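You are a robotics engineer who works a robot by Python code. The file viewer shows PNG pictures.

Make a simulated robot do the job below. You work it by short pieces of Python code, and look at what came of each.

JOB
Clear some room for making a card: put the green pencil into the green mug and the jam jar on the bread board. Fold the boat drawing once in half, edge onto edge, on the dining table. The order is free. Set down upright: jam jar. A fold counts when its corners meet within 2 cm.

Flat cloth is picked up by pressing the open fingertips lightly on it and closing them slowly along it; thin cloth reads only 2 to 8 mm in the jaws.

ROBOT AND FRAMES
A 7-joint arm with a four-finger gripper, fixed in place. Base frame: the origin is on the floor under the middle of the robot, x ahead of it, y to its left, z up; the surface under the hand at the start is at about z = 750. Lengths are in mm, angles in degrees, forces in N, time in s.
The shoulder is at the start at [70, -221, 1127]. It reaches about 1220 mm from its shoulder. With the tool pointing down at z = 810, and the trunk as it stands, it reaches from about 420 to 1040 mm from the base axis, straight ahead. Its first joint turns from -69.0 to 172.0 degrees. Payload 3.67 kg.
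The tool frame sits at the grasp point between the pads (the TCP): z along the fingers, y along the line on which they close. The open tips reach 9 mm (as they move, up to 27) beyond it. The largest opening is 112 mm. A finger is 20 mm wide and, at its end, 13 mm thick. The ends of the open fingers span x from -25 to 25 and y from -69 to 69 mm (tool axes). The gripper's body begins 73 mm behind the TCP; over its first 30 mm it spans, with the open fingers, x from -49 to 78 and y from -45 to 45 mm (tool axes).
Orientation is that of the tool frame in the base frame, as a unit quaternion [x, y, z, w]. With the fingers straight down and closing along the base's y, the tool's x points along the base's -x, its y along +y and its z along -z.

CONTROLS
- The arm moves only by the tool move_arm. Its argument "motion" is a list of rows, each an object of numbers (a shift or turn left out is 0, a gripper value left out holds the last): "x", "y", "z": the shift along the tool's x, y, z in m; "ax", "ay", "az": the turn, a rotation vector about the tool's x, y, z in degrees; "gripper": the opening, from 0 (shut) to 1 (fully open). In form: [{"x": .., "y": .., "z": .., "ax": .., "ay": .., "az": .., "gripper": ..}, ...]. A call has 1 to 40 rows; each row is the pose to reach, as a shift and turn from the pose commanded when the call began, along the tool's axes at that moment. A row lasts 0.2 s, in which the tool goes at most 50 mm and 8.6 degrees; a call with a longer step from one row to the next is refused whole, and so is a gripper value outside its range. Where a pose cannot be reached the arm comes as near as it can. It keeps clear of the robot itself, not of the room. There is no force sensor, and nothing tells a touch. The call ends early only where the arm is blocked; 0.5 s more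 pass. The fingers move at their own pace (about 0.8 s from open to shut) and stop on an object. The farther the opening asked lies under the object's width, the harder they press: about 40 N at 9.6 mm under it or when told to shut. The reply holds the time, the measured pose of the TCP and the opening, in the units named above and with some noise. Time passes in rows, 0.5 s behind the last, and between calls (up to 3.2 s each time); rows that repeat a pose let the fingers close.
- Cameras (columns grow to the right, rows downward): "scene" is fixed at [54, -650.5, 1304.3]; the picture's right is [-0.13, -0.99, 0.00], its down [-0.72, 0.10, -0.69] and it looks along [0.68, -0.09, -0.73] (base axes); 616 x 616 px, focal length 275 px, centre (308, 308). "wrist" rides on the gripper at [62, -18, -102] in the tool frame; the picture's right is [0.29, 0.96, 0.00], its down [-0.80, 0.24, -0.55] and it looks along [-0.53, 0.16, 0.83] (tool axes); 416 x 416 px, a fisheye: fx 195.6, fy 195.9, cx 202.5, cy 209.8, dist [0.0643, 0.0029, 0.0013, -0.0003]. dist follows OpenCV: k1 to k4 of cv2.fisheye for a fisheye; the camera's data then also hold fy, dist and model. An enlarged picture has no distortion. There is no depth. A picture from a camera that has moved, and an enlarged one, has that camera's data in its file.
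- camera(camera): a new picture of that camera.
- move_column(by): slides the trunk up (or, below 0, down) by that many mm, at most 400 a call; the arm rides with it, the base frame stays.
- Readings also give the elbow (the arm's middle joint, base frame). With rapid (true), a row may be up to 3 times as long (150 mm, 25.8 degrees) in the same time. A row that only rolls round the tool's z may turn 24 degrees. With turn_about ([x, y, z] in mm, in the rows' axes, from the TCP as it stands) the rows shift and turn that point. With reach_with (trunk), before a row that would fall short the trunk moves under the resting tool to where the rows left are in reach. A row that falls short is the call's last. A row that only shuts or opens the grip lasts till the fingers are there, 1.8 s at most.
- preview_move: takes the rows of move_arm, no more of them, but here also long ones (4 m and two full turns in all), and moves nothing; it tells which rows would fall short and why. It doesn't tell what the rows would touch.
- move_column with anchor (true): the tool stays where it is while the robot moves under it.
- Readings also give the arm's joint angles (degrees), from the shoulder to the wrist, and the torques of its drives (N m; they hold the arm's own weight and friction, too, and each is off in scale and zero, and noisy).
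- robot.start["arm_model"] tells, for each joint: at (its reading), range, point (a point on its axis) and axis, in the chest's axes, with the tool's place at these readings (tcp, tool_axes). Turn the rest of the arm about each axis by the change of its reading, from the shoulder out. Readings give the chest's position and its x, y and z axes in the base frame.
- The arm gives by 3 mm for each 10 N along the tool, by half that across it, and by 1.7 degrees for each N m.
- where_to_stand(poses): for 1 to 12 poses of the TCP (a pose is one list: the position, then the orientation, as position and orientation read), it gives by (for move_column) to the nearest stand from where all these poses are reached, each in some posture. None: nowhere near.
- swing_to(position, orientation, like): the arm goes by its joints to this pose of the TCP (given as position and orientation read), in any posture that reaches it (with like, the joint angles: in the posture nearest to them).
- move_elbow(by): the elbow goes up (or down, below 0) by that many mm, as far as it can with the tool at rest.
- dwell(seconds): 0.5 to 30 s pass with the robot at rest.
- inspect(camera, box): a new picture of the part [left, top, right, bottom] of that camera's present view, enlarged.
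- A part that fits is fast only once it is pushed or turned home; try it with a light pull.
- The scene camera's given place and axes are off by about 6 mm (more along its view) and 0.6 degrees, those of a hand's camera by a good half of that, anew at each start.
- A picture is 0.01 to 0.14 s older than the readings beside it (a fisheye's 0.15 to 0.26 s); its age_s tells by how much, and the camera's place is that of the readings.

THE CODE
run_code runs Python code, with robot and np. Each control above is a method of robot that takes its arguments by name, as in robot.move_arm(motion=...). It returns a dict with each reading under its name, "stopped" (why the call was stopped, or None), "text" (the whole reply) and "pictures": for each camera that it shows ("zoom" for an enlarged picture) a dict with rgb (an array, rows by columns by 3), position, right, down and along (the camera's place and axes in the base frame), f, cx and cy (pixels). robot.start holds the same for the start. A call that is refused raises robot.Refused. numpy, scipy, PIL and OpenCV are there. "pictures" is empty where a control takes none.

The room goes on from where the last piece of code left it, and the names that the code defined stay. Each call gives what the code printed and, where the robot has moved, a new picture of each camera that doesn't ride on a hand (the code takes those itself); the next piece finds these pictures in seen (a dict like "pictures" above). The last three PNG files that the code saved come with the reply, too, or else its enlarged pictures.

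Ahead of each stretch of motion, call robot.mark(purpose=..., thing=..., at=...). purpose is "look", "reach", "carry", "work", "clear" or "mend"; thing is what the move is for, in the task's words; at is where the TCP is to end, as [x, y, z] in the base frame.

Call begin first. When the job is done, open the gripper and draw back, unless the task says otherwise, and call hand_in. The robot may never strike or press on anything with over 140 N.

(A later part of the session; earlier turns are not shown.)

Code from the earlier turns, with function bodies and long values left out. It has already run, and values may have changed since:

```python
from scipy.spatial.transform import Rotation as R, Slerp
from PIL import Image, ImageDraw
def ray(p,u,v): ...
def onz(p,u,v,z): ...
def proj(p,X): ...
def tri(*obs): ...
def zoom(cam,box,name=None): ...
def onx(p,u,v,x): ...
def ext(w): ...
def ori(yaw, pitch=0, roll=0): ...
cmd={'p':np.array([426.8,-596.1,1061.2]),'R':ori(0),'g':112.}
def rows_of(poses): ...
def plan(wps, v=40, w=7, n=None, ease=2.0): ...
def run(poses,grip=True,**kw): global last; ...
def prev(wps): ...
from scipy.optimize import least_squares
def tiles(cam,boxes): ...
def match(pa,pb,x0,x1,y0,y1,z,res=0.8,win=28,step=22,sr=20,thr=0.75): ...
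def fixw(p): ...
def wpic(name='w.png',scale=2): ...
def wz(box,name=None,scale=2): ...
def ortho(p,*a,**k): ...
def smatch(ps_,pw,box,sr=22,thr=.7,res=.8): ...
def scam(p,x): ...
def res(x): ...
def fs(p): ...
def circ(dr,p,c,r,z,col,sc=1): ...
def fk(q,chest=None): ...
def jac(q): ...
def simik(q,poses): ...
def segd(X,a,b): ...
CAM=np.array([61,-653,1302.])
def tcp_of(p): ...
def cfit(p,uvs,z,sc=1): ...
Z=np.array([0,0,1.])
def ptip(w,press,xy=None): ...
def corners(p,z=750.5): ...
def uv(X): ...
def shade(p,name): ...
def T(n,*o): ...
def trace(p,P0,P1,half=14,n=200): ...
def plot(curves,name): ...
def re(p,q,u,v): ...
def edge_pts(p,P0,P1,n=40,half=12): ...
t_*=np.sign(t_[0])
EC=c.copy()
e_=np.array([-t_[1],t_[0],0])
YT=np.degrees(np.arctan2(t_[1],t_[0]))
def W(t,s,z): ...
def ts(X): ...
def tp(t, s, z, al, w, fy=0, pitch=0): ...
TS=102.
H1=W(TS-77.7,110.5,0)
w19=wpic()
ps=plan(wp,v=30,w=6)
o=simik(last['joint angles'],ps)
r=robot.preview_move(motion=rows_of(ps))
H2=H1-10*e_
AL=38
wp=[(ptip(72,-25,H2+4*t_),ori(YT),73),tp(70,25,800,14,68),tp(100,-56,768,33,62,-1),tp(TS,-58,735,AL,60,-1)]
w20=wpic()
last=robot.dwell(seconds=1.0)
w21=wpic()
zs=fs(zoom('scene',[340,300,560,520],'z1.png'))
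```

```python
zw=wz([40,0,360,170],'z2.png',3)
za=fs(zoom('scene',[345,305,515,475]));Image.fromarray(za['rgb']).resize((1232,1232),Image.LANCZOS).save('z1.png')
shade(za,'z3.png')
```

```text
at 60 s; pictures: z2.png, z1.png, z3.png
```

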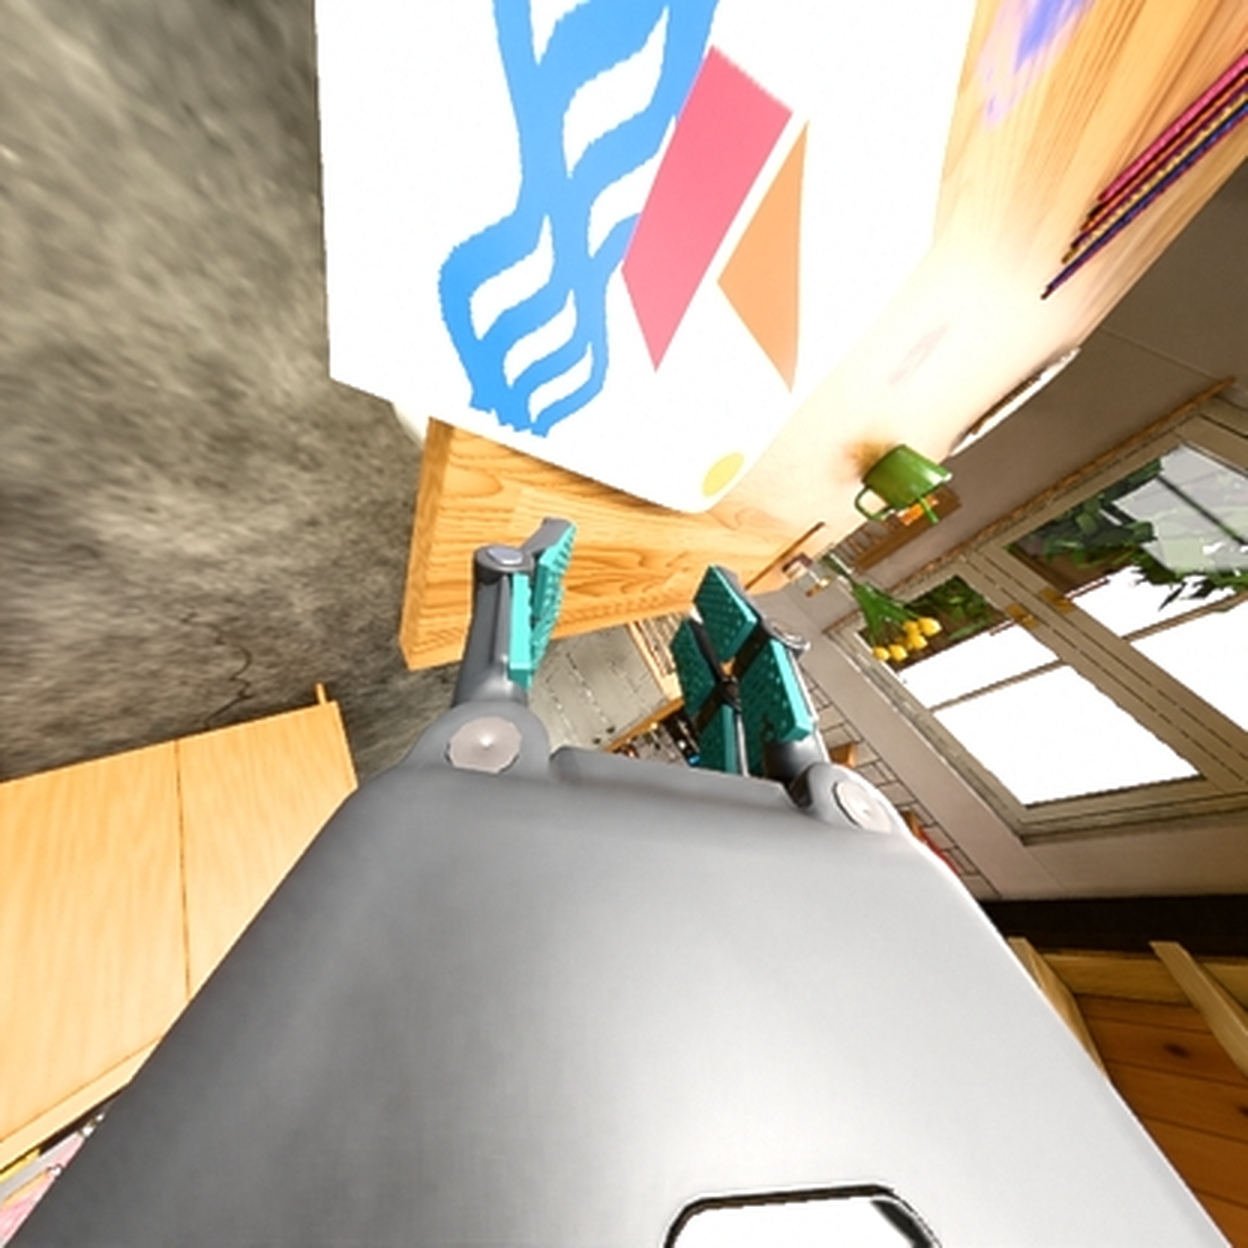

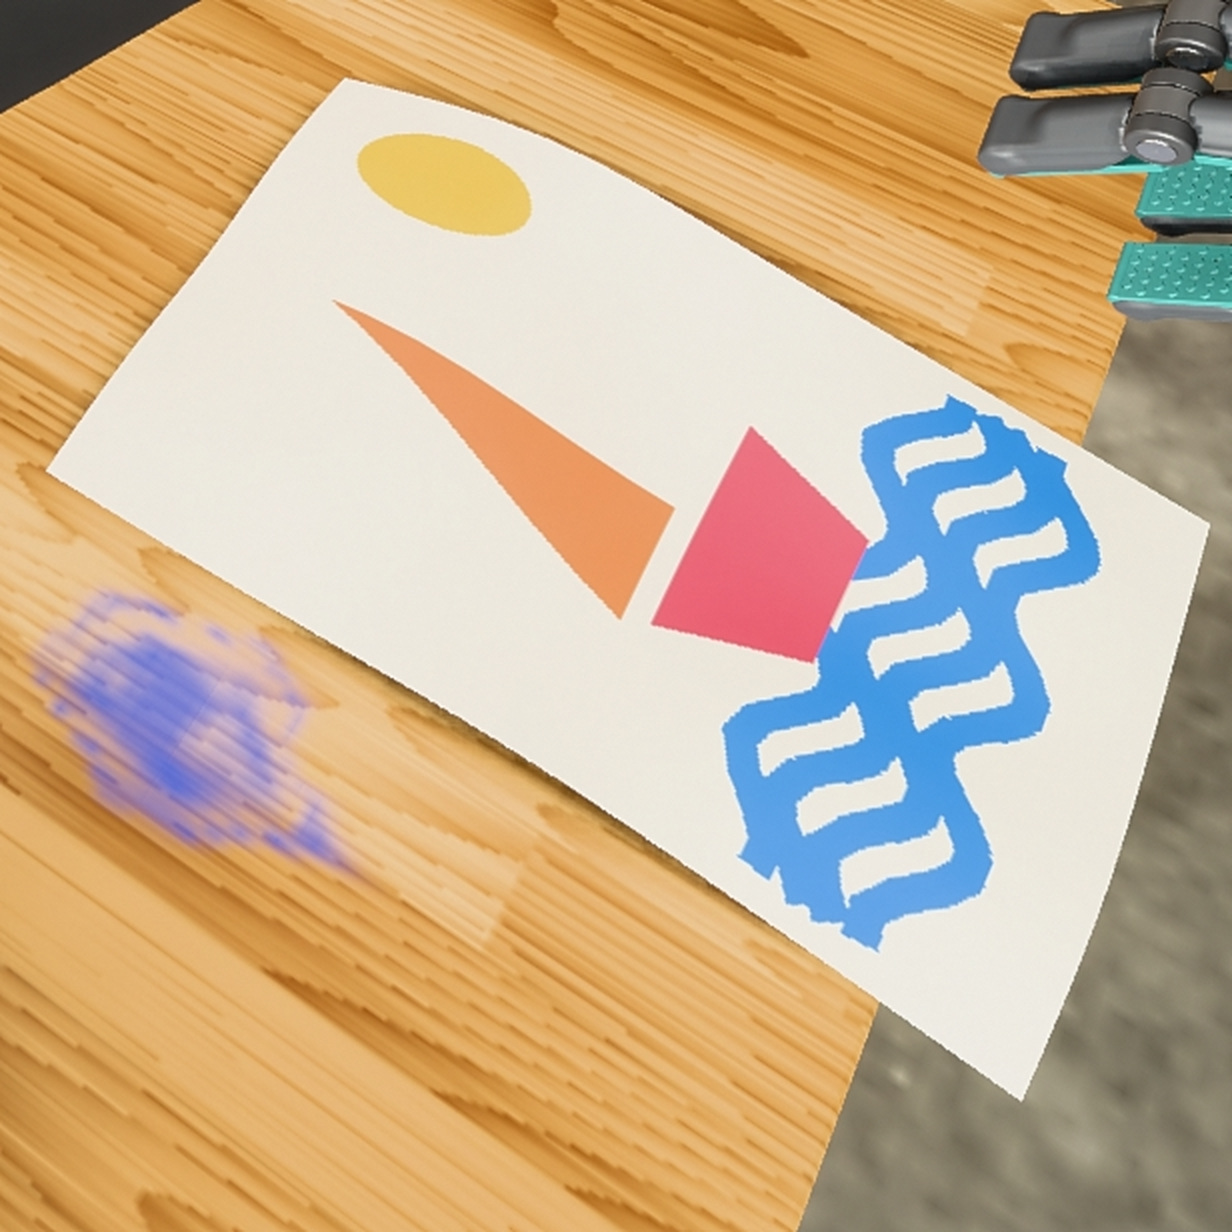

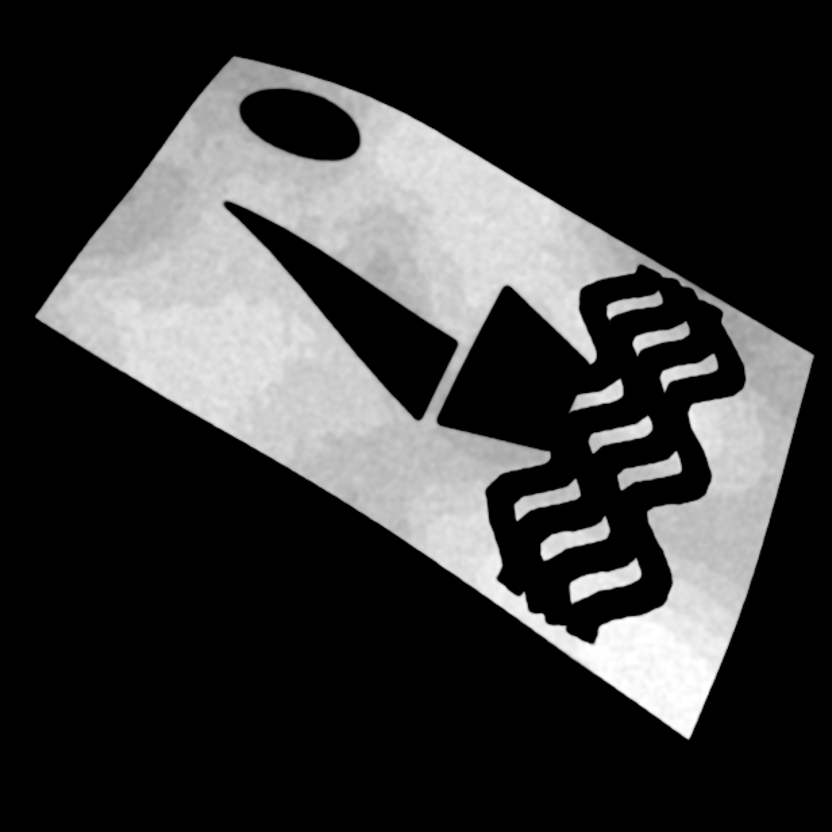

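```python
def T(n,*o):
    X,e=tri(*o);print(n,ts(X),e);return X
for n,a_,b_ in (('D',(1210,524),(331,377)),('hull far',(750,427),(656,372)),('hull near',(651,624),(792,110)),('hull near low',(814,663),(712,46)),('hull far low',(868,541),(622,270)),('sail near',(621,619),(808,120)),('sail far',(674,508),(718,282)),('sail tip',(332,299),(792,394)),('sun',(444,184),(723,474)),('wave far',(949,395),(543,437))):
    T(n,(za,a_[0]/2,a_[1]/2),(zw,b_[0]/3,b_[1]/3))
for n,a_ in (('A',(46,470)),('B',(345,78)),('C',(1023,1101)),('D',(1210,524))): print(n,ts(onz(za,a_[0]/2,a_[1]/2,749.5)))
# near and far edges, assuming they lie straight in plan
def on_t(p,u,v,t):
    o,dd=ray(p,u,v);k=(t-(o-EC)@t_)/(dd@t_);return ts(o+k*dd)
print('near',[on_t(za,u/2,v/2,-3.5) for u,v in ((46,470),(250,597),(400,687),(550,776),(700,875),(878,1000),(1023,1101))])
print('far',[on_t(za,u/2,v/2,206) for u,v in ((345,78),(450,105),(550,141),(650,193),(800,284),(950,371),(1085,446),(1210,524))])
```

```text
D [211.4 -39.4 743.1] [1.0, 1.0]
hull far [149.6  85.7 753.2] [0.5, 0.5]
hull near [ 65.5  85.7 751.1] [0.1, 0.1]
hull near low [ 82.3  44.5 752.4] [0.7, 0.7]
hull far low [131.9  44.2 753. ] [0.8, 0.8]
sail near [ 61.5  93.7 751.9] [0.6, 0.6]
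sail far [107.9  94.5 751.5] [0.7, 0.7]
sail tip [106.2 211.1 760.4] [0.7, 0.7]
sun [173.2 202.3 762.2] [0.2, 0.2]
wave far [201.5  39.  752.2] [0.4, 0.4]
A [  0.6 254.5 749.5]
B [209.5 254.2 749.5]
C [ -2.1 -35.5 749.5]
D [204.5 -38.1 749.5]
near [array([ -3.5, 252.9, 756.7]), array([ -3.5, 182.6, 757.9]), array([ -3.5, 135.7, 760.3]), array([ -3.5,  92.2, 763. ]), array([ -3.5,  50.2, 761.1]), array([ -3.5,   2.1, 755.7]), array([ -3.5, -34.8, 751.9])]
far [array([206. , 253.3, 753.2]), array([206. , 215.5, 764.9]), array([206. , 180.3, 770.8]), array([206. , 144.6, 769.6]), array([206. ,  91.7, 762.4]), array([206. ,  42. , 757.2]), array([206. ,   0.1, 754. ]), array([206. , -38.6, 747.9])]
at 60 s; pictures: none, as the robot has not moved
```

```python
CH=np.array([0.3,0,1126.2])
def ik(p,Rr,q0,elb=None,chest=CH,it=200):
    q=np.array(q0,float)
    def f(q):
        P,Q,pts,axs=fk(q,chest);r=np.r_[(P-p),np.degrees((Q*Rr.inv()).as_rotvec())*5]
        return np.r_[r,(q[0]-elb)] if elb is not None else np.r_[r,(q-q0)*1e-2]
    s=least_squares(f,q);return s.x,s.cost
def smin(q):
    p,Rr,pts,axs=fk(q,CH);J=np.vstack([np.cross(axs,p-pts).T/500,axs.T]);return np.linalg.svd(J)[1][-1]
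AL=30
for nm,wp in (('old aim',tp(102,-58,735,38,60,-1)),('hover',tp(103,-40,800,15,76,-1)),('grip',tp(103,-25,727,30,76,-1)),('shut',tp(103,-4,778,30,2))):
    print(nm,wp[0])
    for j1 in (95,105,115,125,135):
        q,c=ik(wp[0],wp[1],[j1,60,-60,55,50,-75,-60],j1);pts=fk(q,CH)[2]
        print('  ',q,round(c,2),'elbow',pts[3],'smin',round(smin(q),3),'cam',round(min(segd(CAM,pts[1],pts[3]),segd(CAM,pts[3],pts[5]))))
```

```text
old aim [  230.  -1076.7   773.2]
   [ 95.   72.9 -51.9  37.3  72.7 -99.6 -59.3] 0.0 elbow [ 197.4 -726.4 1115.2] smin 0.126 cam 217
   [105.   75.1 -50.6  37.3  62.1 -96.  -57.9] 0.0 elbow [ 179.1 -730.7 1131.8] smin 0.117 cam 198
   [115.   77.1 -50.7  37.3  52.7 -93.2 -56. ] 0.0 elbow [ 160.5 -734.1 1143.2] smin 0.11 cam 182
   [125.   78.7 -52.1  37.3  44.5 -91.  -54.1] 0.0 elbow [ 143.1 -736.6 1150.3] smin 0.109 cam 171
   [135.   80.1 -54.9  37.3  37.5 -89.4 -52.3] 0.0 elbow [ 127.5 -738.4 1154.2] smin 0.112 cam 163
hover [  259.5 -1048.5   831.4]
   [ 95.   50.4 -78.   64.6  85.5 -91.2 -69.2] 0.0 elbow [ 373.6 -644.4 1145.6] smin 0.34 cam 306
   [105.   51.9 -75.   64.6  75.  -84.3 -68. ] 0.0 elbow [ 355.7 -651.9 1193.4] smin 0.331 cam 278
   [115.   53.7 -72.5  64.6  64.4 -78.  -65.6] 0.0 elbow [ 328.6 -660.5 1235. ] smin 0.322 cam 246
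   [125.   55.6 -70.4  64.6  53.6 -72.3 -62.1] 0.0 elbow [ 294.5 -669.5 1268.8] smin 0.314 cam 212
   [135.   57.6 -69.   64.6  42.6 -67.6 -57.6] 0.0 elbow [ 255.8 -678.4 1293.8] smin 0.307 cam 175
grip [  263.6 -1044.4   765.3]
   [ 95.   60.2 -63.6  53.9  81.2 -94.6 -66.3] 0.0 elbow [ 300.4 -688.7 1130.5] smin 0.261 cam 263
   [105.   62.7 -61.2  53.9  70.3 -89.  -64.9] 0.0 elbow [ 277.2 -697.9 1163.9] smin 0.25 cam 233
   [115.   65.2 -59.8  53.9  59.9 -84.  -62.6] 0.0 elbow [ 249.4 -706.4 1189.9] smin 0.239 cam 202
   [125.   67.6 -59.4  53.9  50.1 -79.9 -59.7] 0.0 elbow [ 219.5 -713.7 1208.5] smin 0.23 cam 173
   [135.   69.7 -60.   53.9  40.9 -76.7 -56.4] 0.0 elbow [ 189.6 -719.7 1220.2] smin 0.224 cam 147
shut [  254.2 -1053.8   799.7]
   [ 95.   60.2 -68.8  53.1  84.3 -98.9 -66.1] 0.0 elbow [ 299.4 -689.1 1133.5] smin 0.266 cam 261
   [105.   62.2 -66.6  53.1  73.7 -93.3 -65. ] 0.0 elbow [ 279.8 -696.5 1167.8] smin 0.258 cam 233
   [115.   64.2 -65.2  53.2  63.6 -88.4 -63. ] 0.0 elbow [ 254.8 -703.5 1195.8] smin 0.249 cam 203
   [125.   66.2 -64.5  53.2  53.8 -84.1 -60.4] 0.0 elbow [ 226.6 -709.9 1217. ] smin 0.242 cam 173
   [135.   68.  -64.7  53.2  44.5 -80.6 -57.4] 0.0 elbow [ 197.2 -715.5 1231.6] smin 0.236 cam 146
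at 60 s; pictures: none, as the robot has not moved
```

```python
hp,hR,_=tp(103,-42,800,18,76,-1)
qh,c=ik(hp,hR,[110,55,-70,60,65,-80,-65],110);q0=np.array(last['joint angles'])
zmin=[]
for k in np.linspace(0,1,11):
    p,Rr,_,_=fk(q0+(qh-q0)*k,CH);zmin.append(min((p+Rr.apply([x,y,27]))[2] for x in(-25,25) for y in(-43,43)))
print(qh,np.round(zmin))
if min(zmin)>780:
    robot.mark(purpose='mend',thing='boat drawing',at=hp.tolist())
    last=robot.swing_to(position=hp.tolist(),orientation=hR.as_quat().tolist(),like=qh.tolist())
    print(last['text']);cmd.update(p=hp,R=hR,g=60.)
    print(np.array(last['position'])-hp,np.degrees((R.from_quat(last['orientation'])*hR.inv()).as_rotvec()))
    w22=wpic();print(tcp_of(w22)-hp)
    zs=fs(zoom('scene',[340,300,560,520],'z1.png'))
```

```text
[110.   54.5 -73.6  62.4  70.4 -84.1 -66.7] [849. 840. 832. 824. 818. 812. 807. 802. 799. 796. 794.]
time: 61.5
position: [269.4, -1065.8, 848.4]
orientation: [0.36, 0.921, 0.132, 0.068]
opening: 60.3
joint angles: [118.4, 48.4, -78.6, 71.3, 68.2, -80.1, -71.3]
joint torques: [22.7, -27.92, -15.05, -9.68, 0.46, -0.26, -0.15]
elbow: [353.7, -631.2, 1273.8]
trunk travel left (down, up): [-576.0, 264.0]
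chest position: [-0.6, -46.4, 1131.3]
chest axes: [[1.0, 0.0, -0.0002], [0.0, 0.9991, 0.0425], [0.0002, -0.0425, 0.9991]]
[ 12.5 -14.6  15.5] [-1.9 -0.5  1.9]
[ 13.  -15.   16.5]
at 62 s; pictures: scene, w.png, z1.png
```

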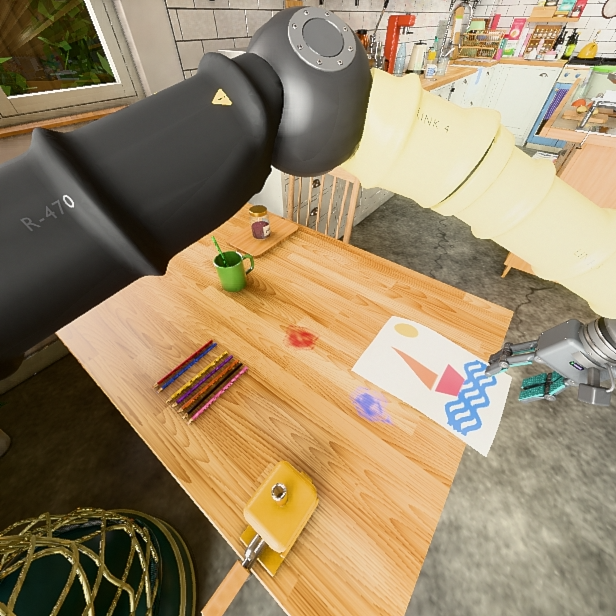

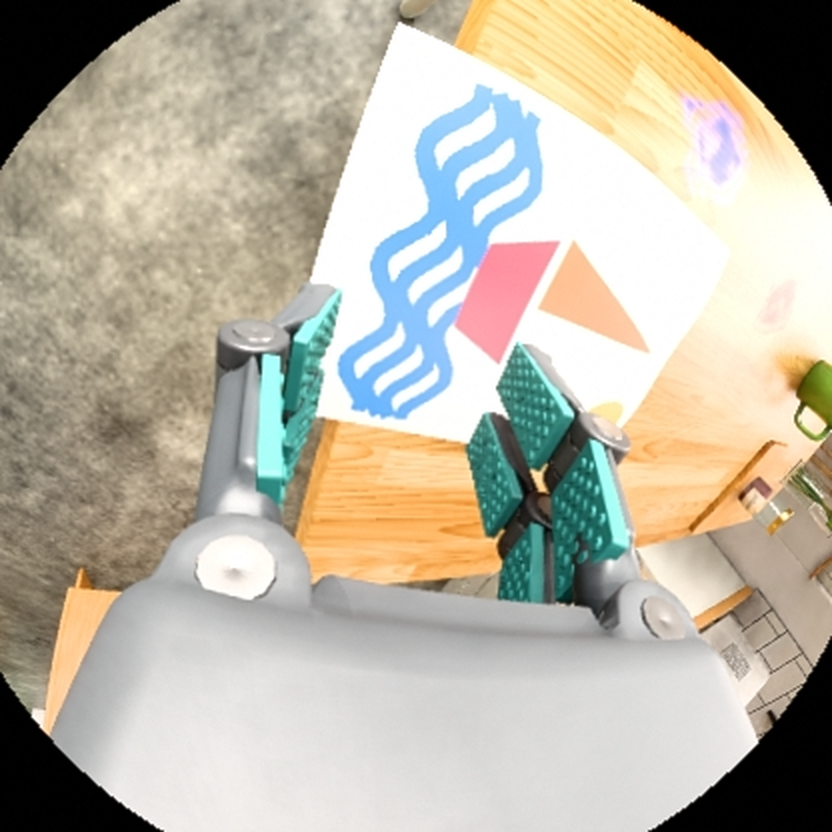

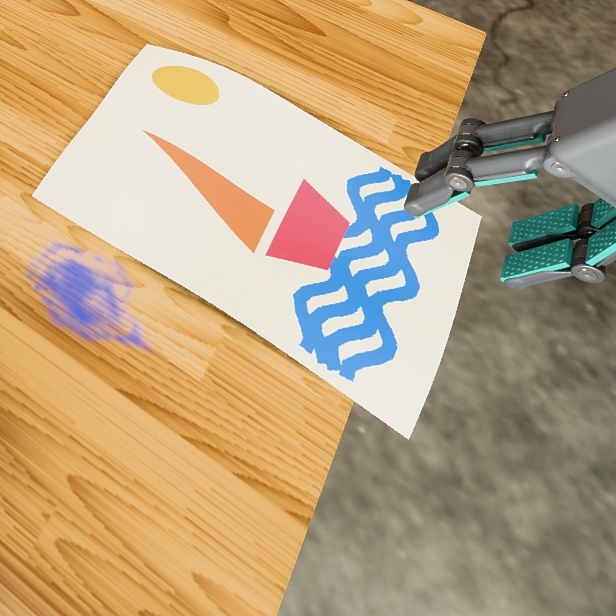

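```python
def status(r):
    print('t',r['time'],'err',np.array(r['position'])-cmd['p'],np.degrees((R.from_quat(r['orientation'])*cmd['R'].inv()).as_rotvec()),'chest',r['chest position'],'q',r['joint angles'])
for k in range(2):
    last=robot.dwell(seconds=1.5);status(last)
```

```text
t 63.0 err [ 6.1 -6.4  6.7] [-0.7 -0.2  1. ] chest [0.5, -41.8, 1130.5] q [117.8, 49.2, -77.6, 71.4, 67.9, -80.1, -70.7]
t 64.5 err [ 0.6 -2.9  2.3] [-0.1 -0.   0.3] chest [0.2, -39.9, 1130.9] q [117.4, 49.7, -77.3, 71.3, 67.7, -80.4, -70.1]
at 65 s; pictures: scene
```

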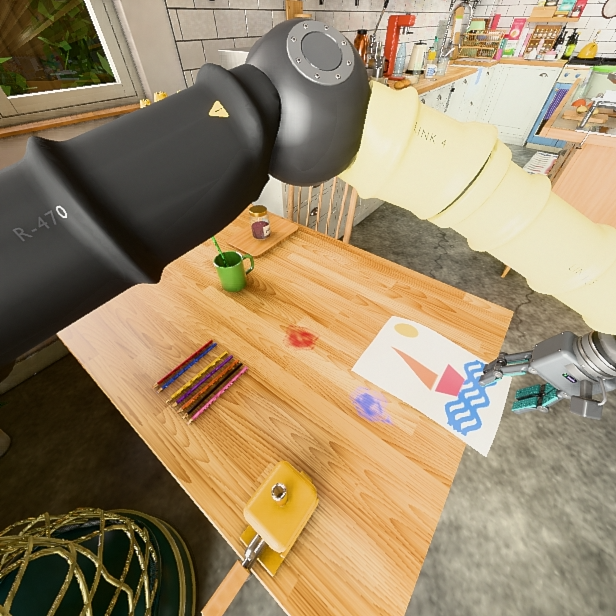

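```python
w22=wpic();print(tcp_of(w22)-cmd['p'])
zw=wz([100,0,330,230],'z2.png',3)
za=fs(zoom('scene',[420,340,550,470]));Image.fromarray(za['rgb']).resize((1232,1232),Image.LANCZOS).save('z1.png')
```

```text
[ 1.3 -2.5  2.5]
at 65 s; pictures: w.png, z2.png, z1.png
```

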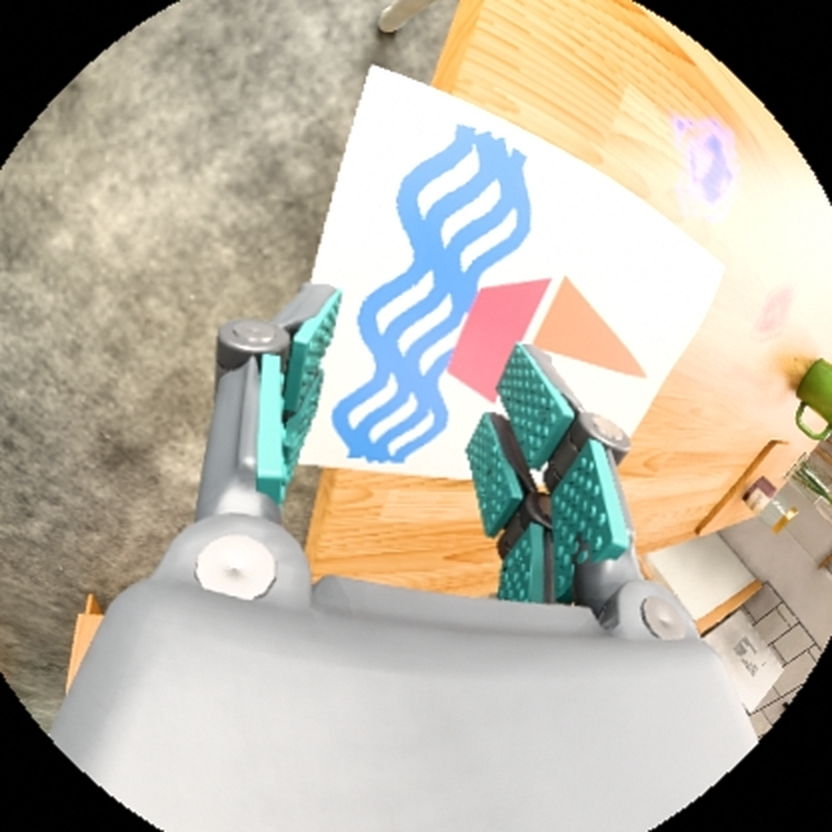

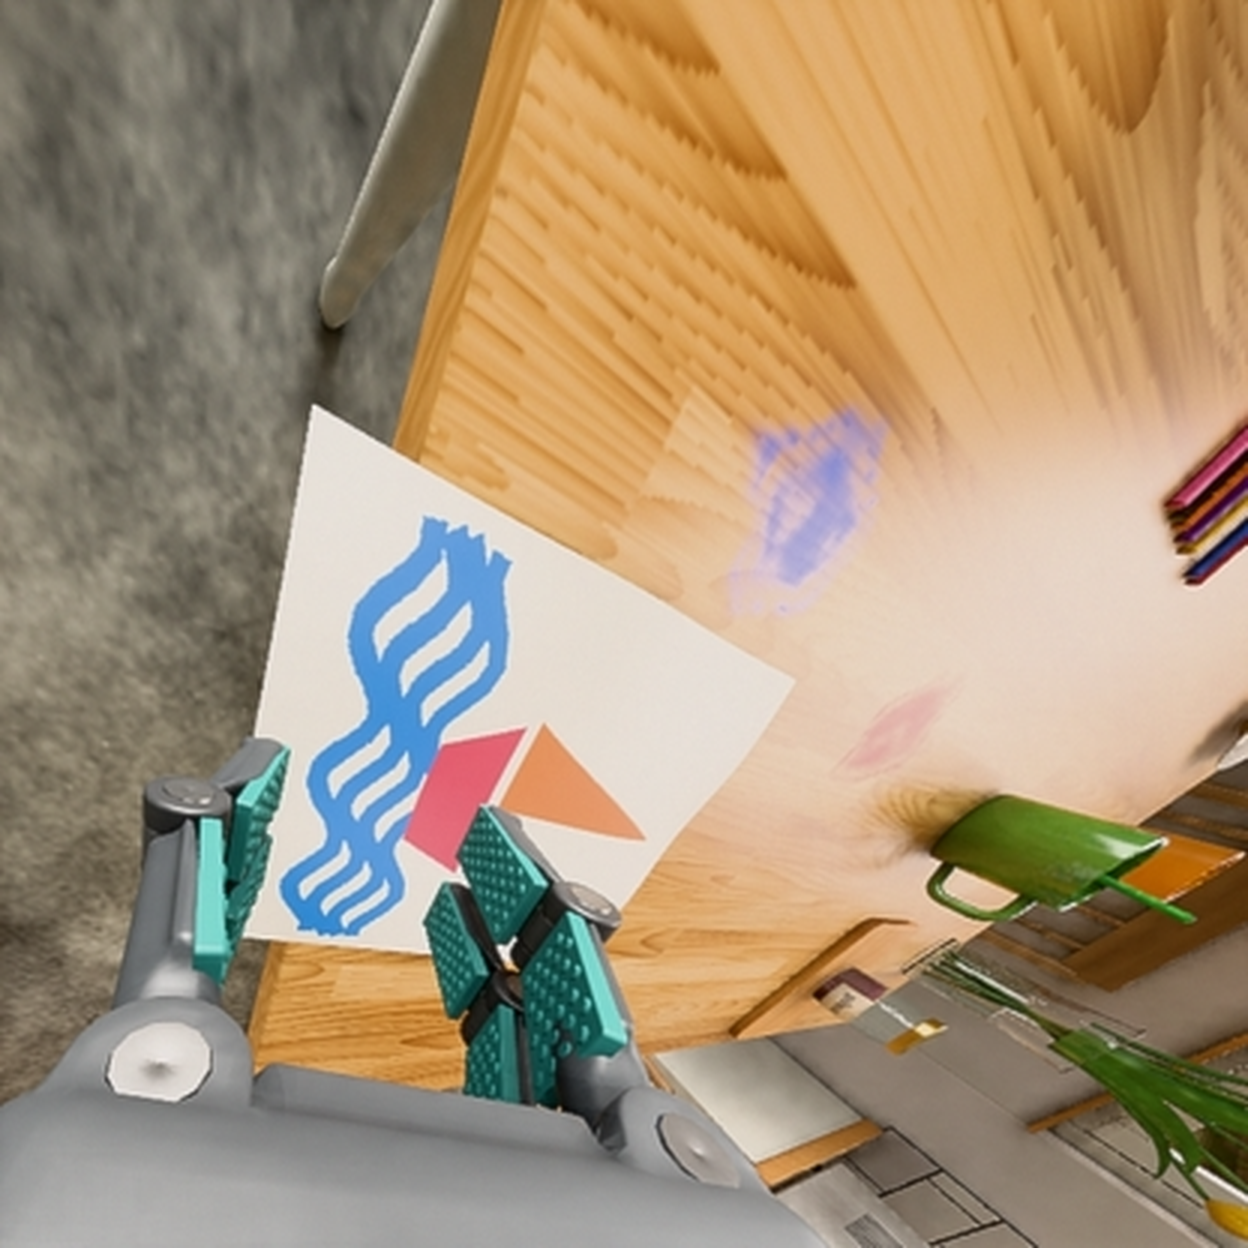

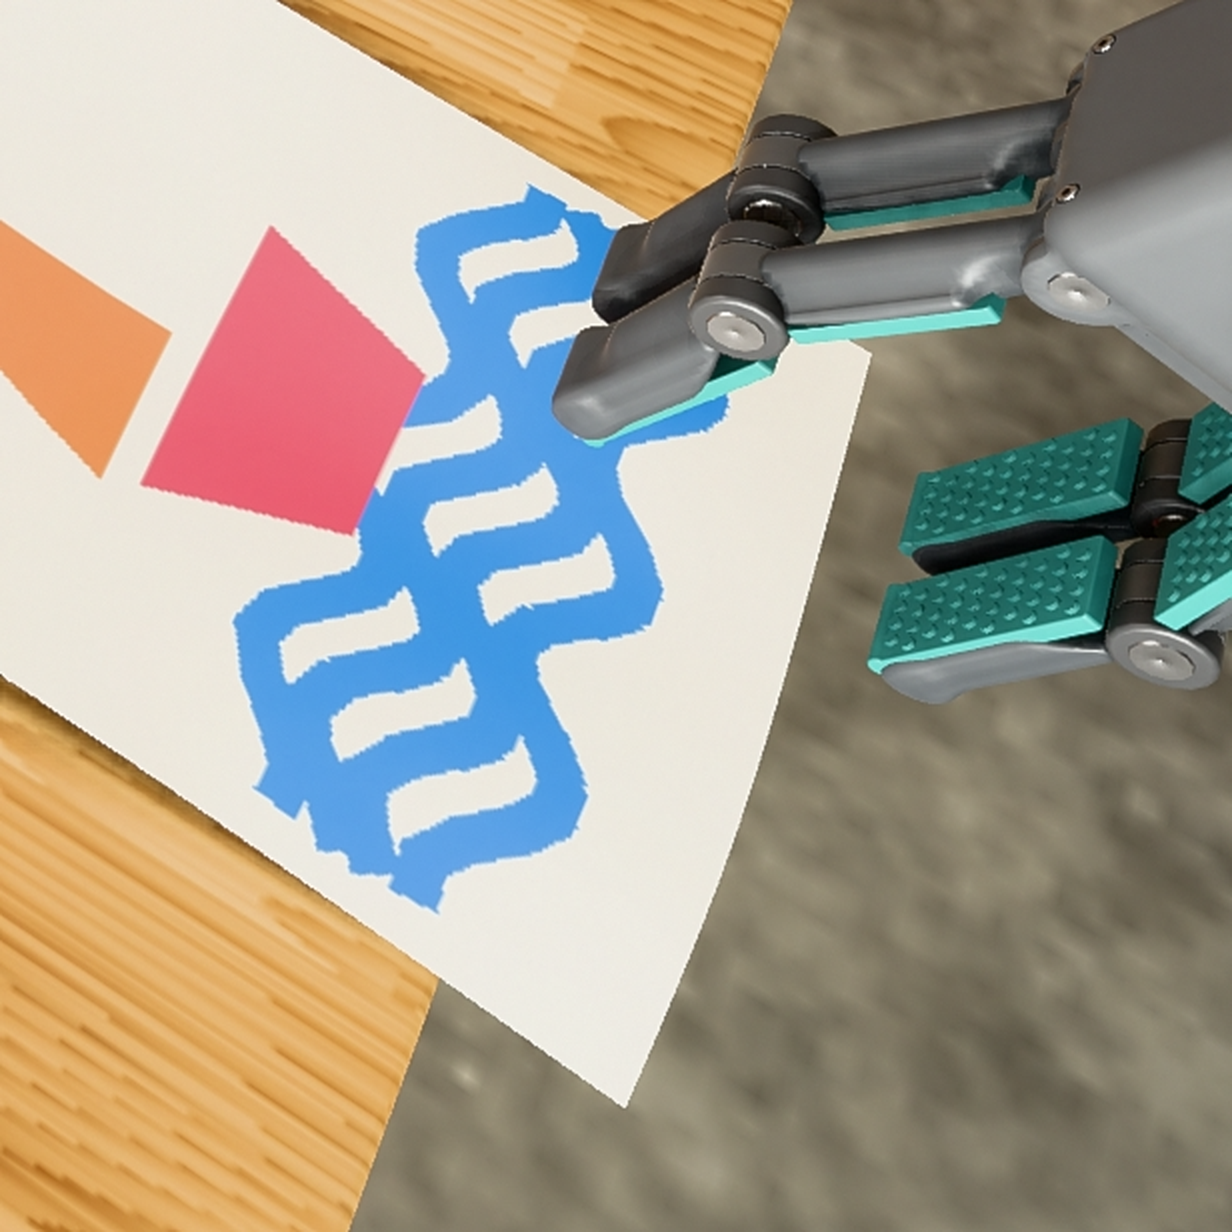

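```python
T('C',(za,626/2,1108/2),(zw,313/3,403/3));T('A',(zs,32,194),(zw,795/3,681/3))
T('wave mid',(za,662/2,595/2),(zw,307/3,778/3))
for z in (750,755,760): print(z,ts(onz(za,797/2,645/2,z)),ts(onz(zw,255/3,730/3,z)),ts(onz(za,770/2,735/2,z)))
wp=[tp(103,-49,765,27,76,-1),tp(103,-45,745,30,76,-1),tp(103,-32,729,31,76,-1)]
ps=plan(wp,v=14,w=3)
for p,Rr,g in ps: print(ts(p+Rr.apply([0,-g/2,ext(g)])),ts(p+Rr.apply([0,g/2,ext(g)])),round(g))
r=robot.preview_move(motion=rows_of(ps));print(r['text'])
```

```text
C [ -0.4 -35.8 746.6] [0.4, 0.4]
A [  2.  255.1 748.6] [0.5, 0.5]
wave mid [107.5 -13.2 754.3] [0.2, 0.2]
750 [117.  -40.2 750. ] [ 93.1 -37.3 750. ] [ 92.3 -40.1 750. ]
755 [113.1 -38.6 755. ] [ 91.7 -38.1 755. ] [ 88.6 -38.6 755. ]
760 [109.1 -37.1 760. ] [ 90.3 -38.9 760. ] [ 84.9 -37.  760. ]
[103.  -35.7 797.6] [103.   22.4 817.2] 61
[103.  -41.2 790.1] [103.   19.7 813.4] 65
[103.  -46.3 778.8] [103.   18.  807.2] 70
[103.  -48.9 766.3] [103.   18.5 800.2] 75
[103.  -46.8 752.1] [103.   19.7 788.9] 76
[103.  -42.  738.7] [103.   23.6 777.2] 76
[103.  -34.7 731.2] [103.   30.5 770.1] 76
[103. -32. 729.] [103.   33.1 768.1] 76
every row is in reach
at 65 s; pictures: scene
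```

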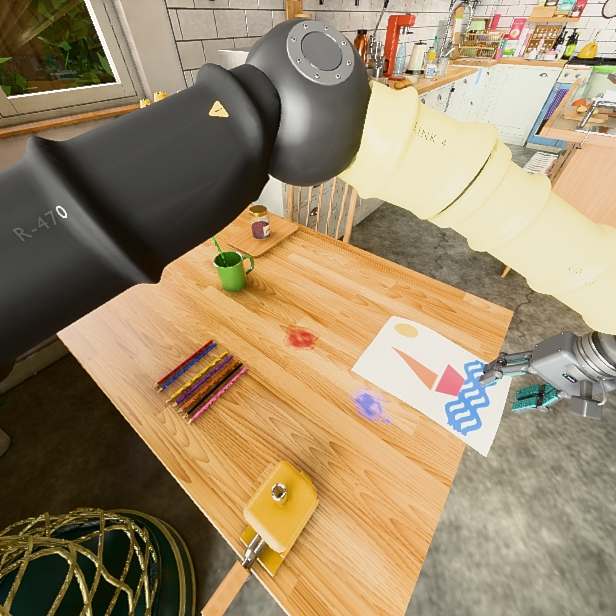

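```python
TS=105.
wp=[tp(TS,-50,768,26,76,-1),tp(TS,-45,747,30,76,-1),tp(TS,-31,730,31,76,-1)]
robot.mark(purpose='reach',thing='boat drawing',at=wp[-1][0].tolist())
run(plan(wp,v=11,w=2.5,ease=2));status(last)
w23=wpic();print(tcp_of(w23)-cmd['p'])
zs=fs(zoom('scene',[400,320,560,480],'z1.png'))
```

```text
t 66.8 pos [280.2, -1057.4, 773.1] err [19.9 -6.8  4.4] [-0.5 -1.9  1.2] open 75.6 stopped None
  q [117.0, 58.4, -67.8, 62.5, 67.6, -86.1, -69.2] tau [18.76, -28.53, -12.26, -10.56, 0.78, -0.68, -0.16] elbow [295.5, -682.2, 1226.6]
t 66.8 err [19.9 -6.8  4.4] [-0.5 -1.9  1.2] chest [0.6, -46.7, 1132.3] q [117.0, 58.4, -67.8, 62.5, 67.6, -86.1, -69.2]
[19.4 -5.7  5.9]
at 67 s; pictures: scene, w.png, z1.png
```

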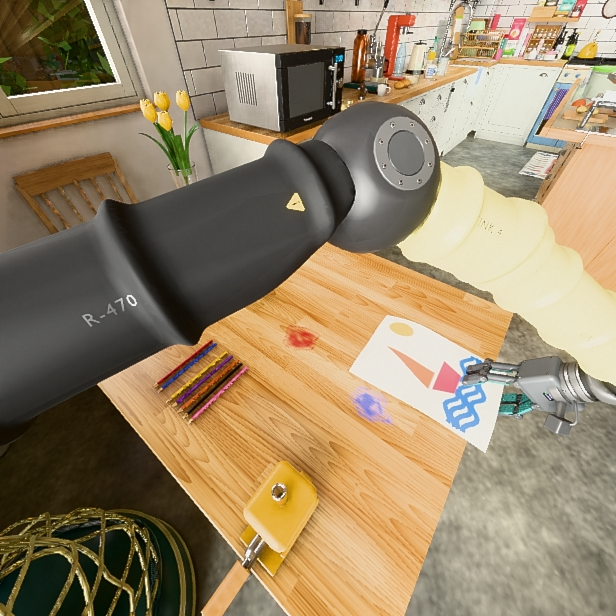

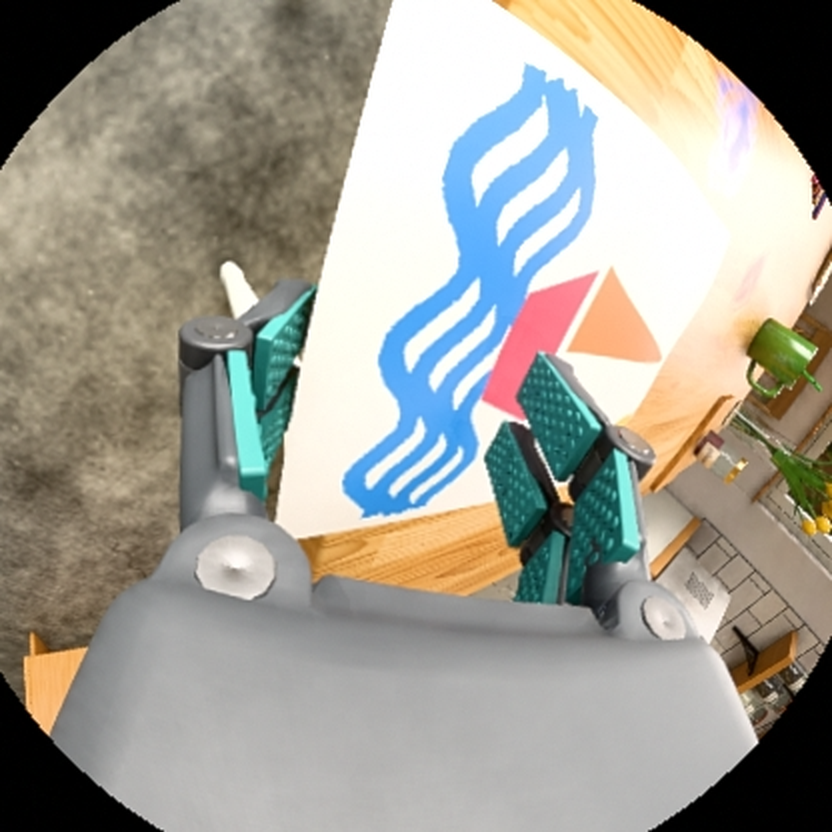

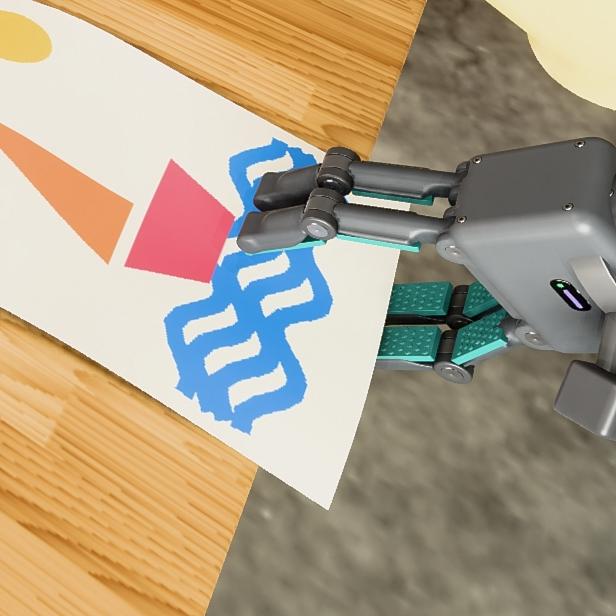

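```python
last=robot.dwell(seconds=1.5);status(last)
if np.linalg.norm(np.array(last['position'])-cmd['p'])<21:
    last=robot.dwell(seconds=1.5);status(last)
w24=wpic();print(tcp_of(w24)-cmd['p'])
zs=fs(zoom('scene',[340,300,560,520],'z1.png'))
```

```text
t 68.3 err [18.8 -7.2  4.3] [-0.7 -1.8  1.2] chest [-0.1, -47.3, 1132.0] q [117.2, 58.1, -68.1, 63.0, 67.7, -85.8, -69.6]
t 69.8 err [16.8 -5.2  5. ] [-0.4 -1.6  1.3] chest [1.0, -49.2, 1132.5] q [117.3, 58.1, -68.3, 63.3, 67.5, -86.1, -69.8]
[17.9 -5.7  5. ]
at 70 s; pictures: scene, w.png, z1.png
```

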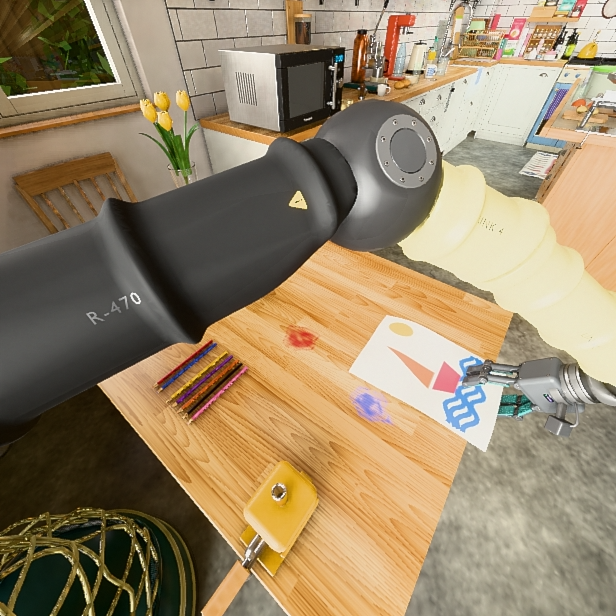

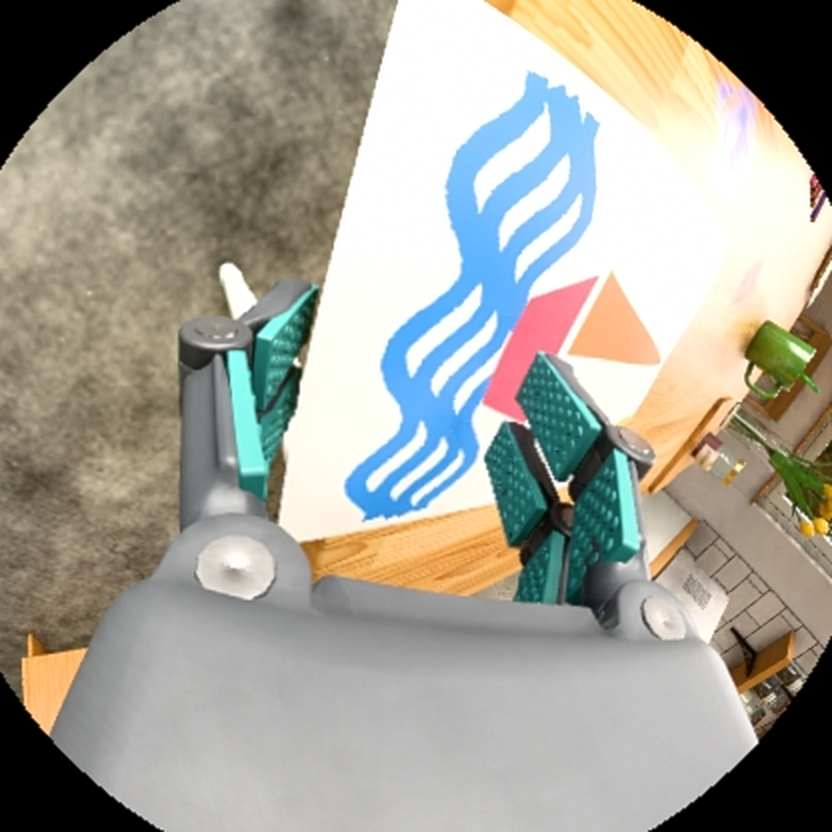

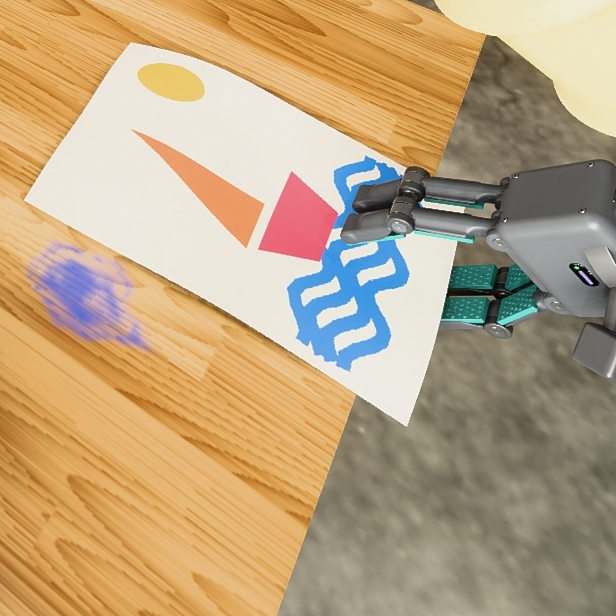

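```python
free=[([163.9,6.1,-49.1,123.3,12.3,-42.2,-58.1],[23.08,-19.68,-3.92,-14.08,0.36,0.25,-0.08],0),
([144.3,22.9,-31.4,113.7,4.7,-24.9,-76.8],[34.58,-23.14,-1.86,-9.3,0.34,0.22,-0.11],0),
([137.3,27.0,-27.7,111.6,3.8,-19.4,-76.8],[36.24,-22.1,-1.21,-8.47,0.36,0.22,-0.19],0),
([166.3,56.8,-21.6,113.0,70.2,-35.0,-149.0],[24.78,-39.22,12.83,-6.86,0.68,-1.17,-0.07],0),
([156.4,67.1,-16.3,110.3,68.3,-33.4,-157.5],[24.91,-38.14,14.62,-4.05,0.58,-1.32,-0.1],0),
([123.4,36.4,-61.7,63.2,39.6,-65.1,-80.9],[33.84,-26.41,-10.73,-16.36,0.4,-0.22,-0.03],.0236),
([116.7,39.3,-55.6,62.4,41.2,-59.1,-81.1],[35.5,-23.99,-10.81,-13.04,0.2,0.18,-0.09],.02),
([100.9,6.5,-49.9,46.4,51.7,-70.0,-21.9],[58.63,-6.39,-11.78,-11.57,0.42,0.29,-0.19],0),
([112.2,27.2,-54.3,74.2,52.1,-55.7,-53.4],[40.87,-16.57,-13.35,-10.79,0.36,0.31,-0.13],0),
([116.7,27.1,-52.6,88.3,54.6,-46.2,-62.9],[37.88,-19.38,-13.68,-9.89,0.26,0.13,-0.04],0)]
test=[([140.3,64.3,-64.6,51.1,56.6,-86.1,-68.1],[15.96,-46.76,-4.33,-15.5,1.19,-0.68,-0.09],.0436),
([118.4,48.4,-78.6,71.3,68.2,-80.1,-71.3],[22.7,-27.92,-15.05,-9.68,0.46,-0.26,-0.15],.0425),
([117.0,58.4,-67.8,62.5,67.6,-86.1,-69.2],[18.76,-28.53,-12.26,-10.56,0.78,-0.68,-0.16],.0425),
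(last['joint angles'],last['joint torques'],.044)]
def reg(q,lean):
    p,Rr,pts,axs=fk(q,CH);g=np.array([0,lean,1.])*9.81
    ms=[(pts[2],2),(pts[3],2),(pts[4],4),(pts[5],4),(p,6)]
    A=np.zeros((7,len(ms)))
    for k,(X,n) in enumerate(ms):
        for j in range(n+1 if n<7 else 7): A[j,k]=axs[j]@np.cross((X-pts[j])/1000,g)
    return A
def model(x,q,l): return (reg(q,l)@x[:5])*(1+x[5:12])+x[12:19]
s=least_squares(lambda x:np.r_[np.concatenate([model(x,q,l)-t for q,t,l in free]),x[5:12]/.08,x[12:19]/1.5],np.r_[1,1,1,1,1,np.zeros(14)]);GX=s.x
print('masses',GX[:5],'rms',np.std(s.fun))
for q,t,l in test: print(np.array(t)-model(GX,q,l))
print(last['text'])
print(fk(last['joint angles'])[2][5])
```

```text
masses [-9.4  6.   3.1  2.1  0.7] rms 0.45558655237524104
[ 1.5  0.5 -0.   0.5  0.1 -0.1  0. ]
[ 1.7 -0.2  0.5 -0.3 -0.  -0.  -0.1]
[ 1.6 -0.7 -0.   0.1  0.2 -0.1 -0.1]
[ 1.4 -0.8  0.3 -0.4  0.2  0.1  0. ]
time: 69.8
position: [277.1, -1055.8, 773.7]
orientation: [0.354, 0.894, 0.25, 0.113]
opening: 75.6
joint angles: [117.3, 58.1, -68.3, 63.3, 67.5, -86.1, -69.8]
joint torques: [18.51, -28.9, -12.02, -11.01, 0.78, -0.48, -0.07]
elbow: [295.4, -683.6, 1228.1]
trunk travel left (down, up): [-576.0, 264.0]
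chest position: [1.0, -49.2, 1132.5]
chest axes: [[1.0, 0.0, -0.0002], [0.0, 0.9991, 0.0434], [0.0002, -0.0434, 0.9991]]
[  193.1 -1143.   1009.5]
at 70 s; pictures: none, as the robot has not moved
```

```python
p0=cmd['p'].copy();R0=cmd['R']
robot.mark(purpose='work',thing='boat drawing',at=(np.array(last['position'])+42*Z).tolist())
run([(p0+dz*Z,R0,w) for w,dz in ((68,0),(60,5),(50,13),(39,22),(28,29),(17,35),(6,39),(0,42))]);status(last)
w25=wpic();print(tcp_of(w25)-cmd['p'])
zs=fs(zoom('scene',[340,300,560,520],'z1.png'))
```

```text
t 72.1 pos [262.5, -1051.7, 816.0] err [ 2.2 -1.1  5.3] [ 0.2 -0.5  0.1] open 4.4 stopped None
  q [120.2, 56.4, -73.7, 65.1, 67.4, -89.1, -68.9] tau [16.58, -28.96, -12.76, -9.12, 0.15, -0.1, 0.01] elbow [297.1, -676.1, 1250.7]
t 72.1 err [ 2.2 -1.1  5.3] [ 0.2 -0.5  0.1] chest [0.8, -45.9, 1132.2] q [120.2, 56.4, -73.7, 65.1, 67.4, -89.1, -68.9]
[ 2.8 -1.4  5. ]
at 73 s; pictures: scene, w.png, z1.png
```

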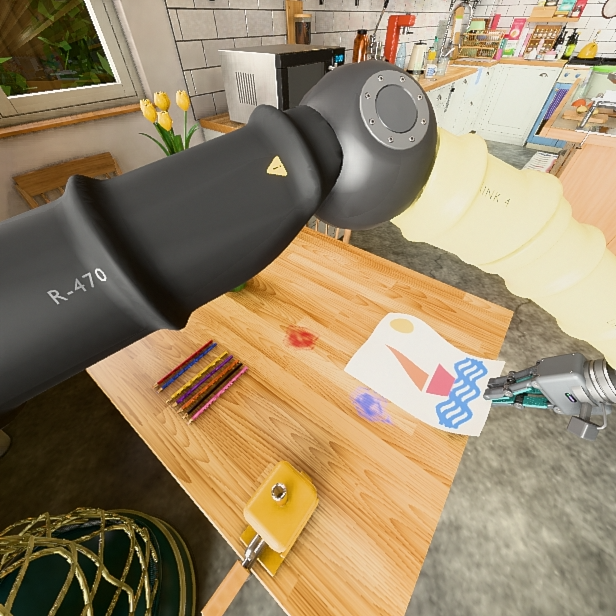

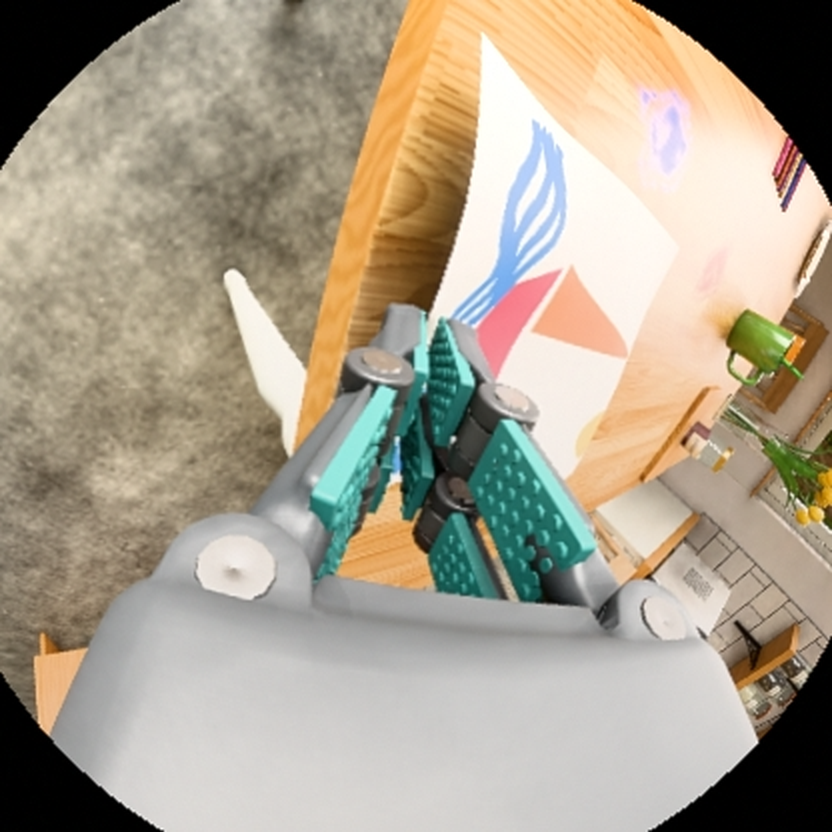

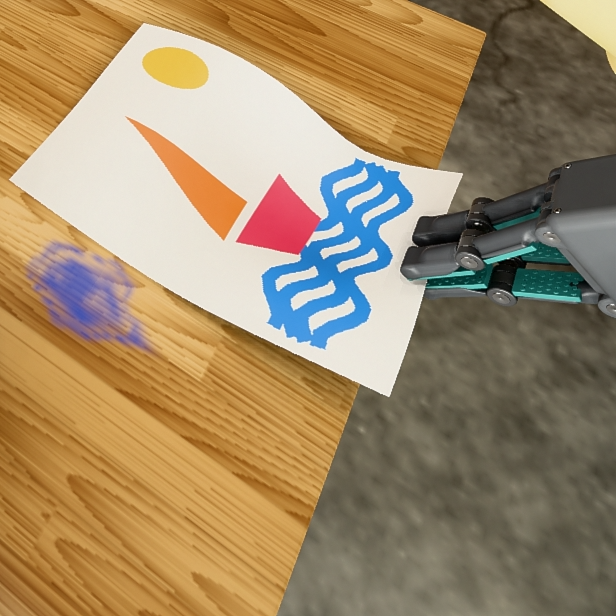

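```python
za=fs(zoom('scene',[465,360,545,440],'z1.png'))
zw=wz([180,125,260,205],'z2.png',2)
zw2=wz([170,0,370,200],'z3.png',2)
tipc=np.array(last['position'])+cmd['R'].apply([0,0,ext(4.4)]);print('tips',ts(tipc))
T('C',(zs,389,396),(w25,482/2,31/2));T('A',(zs,10,180),(w25,679/2,246/2));T('hull near',(zs,236,241),(w25,561/2,268/2));T('sail tip',(zs,126,117),(w25,628/2,357/2));T('sail far',(zs,247,203),(w25,532/2,331/2))
print('B',ts(onz(zs,143,23,749.5)),'D',on_t(zs,462,173,212))
print('far',[on_t(zs,u,v,213) for u,v in ((143,23),(190,38),(230,56),(270,83),(310,117),(340,142),(370,158),(410,167),(462,173))])
```

```text
tips [107.3   3.9 794.2]
C [ -4.3  -7.5 786.3] [0.3, 0.3]
A [  4.2 277.3 747.9] [1.2, 1.2]
hull near [ 58.6 108.7 759.5] [1.3, 1.3]
sail tip [102.7 226.6 772.7] [1.6, 1.6]
sail far [ 99.3 114.2 755.2] [1.7, 1.7]
B [232.4 270.  749.5] D [212.   -9.6 776. ]
far [array([213. , 265.1, 769. ]), array([213. , 220.3, 778.3]), array([213. , 182.7, 779.8]), array([213. , 143.5, 771.4]), array([213. , 102.5, 755.4]), array([213. ,  72.5, 744.1]), array([213. ,  47. , 743.1]), array([213. ,  20.1, 754.9]), array([213. ,  -9.9, 775. ])]
at 74 s; pictures: z1.png, z2.png, z3.png
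```

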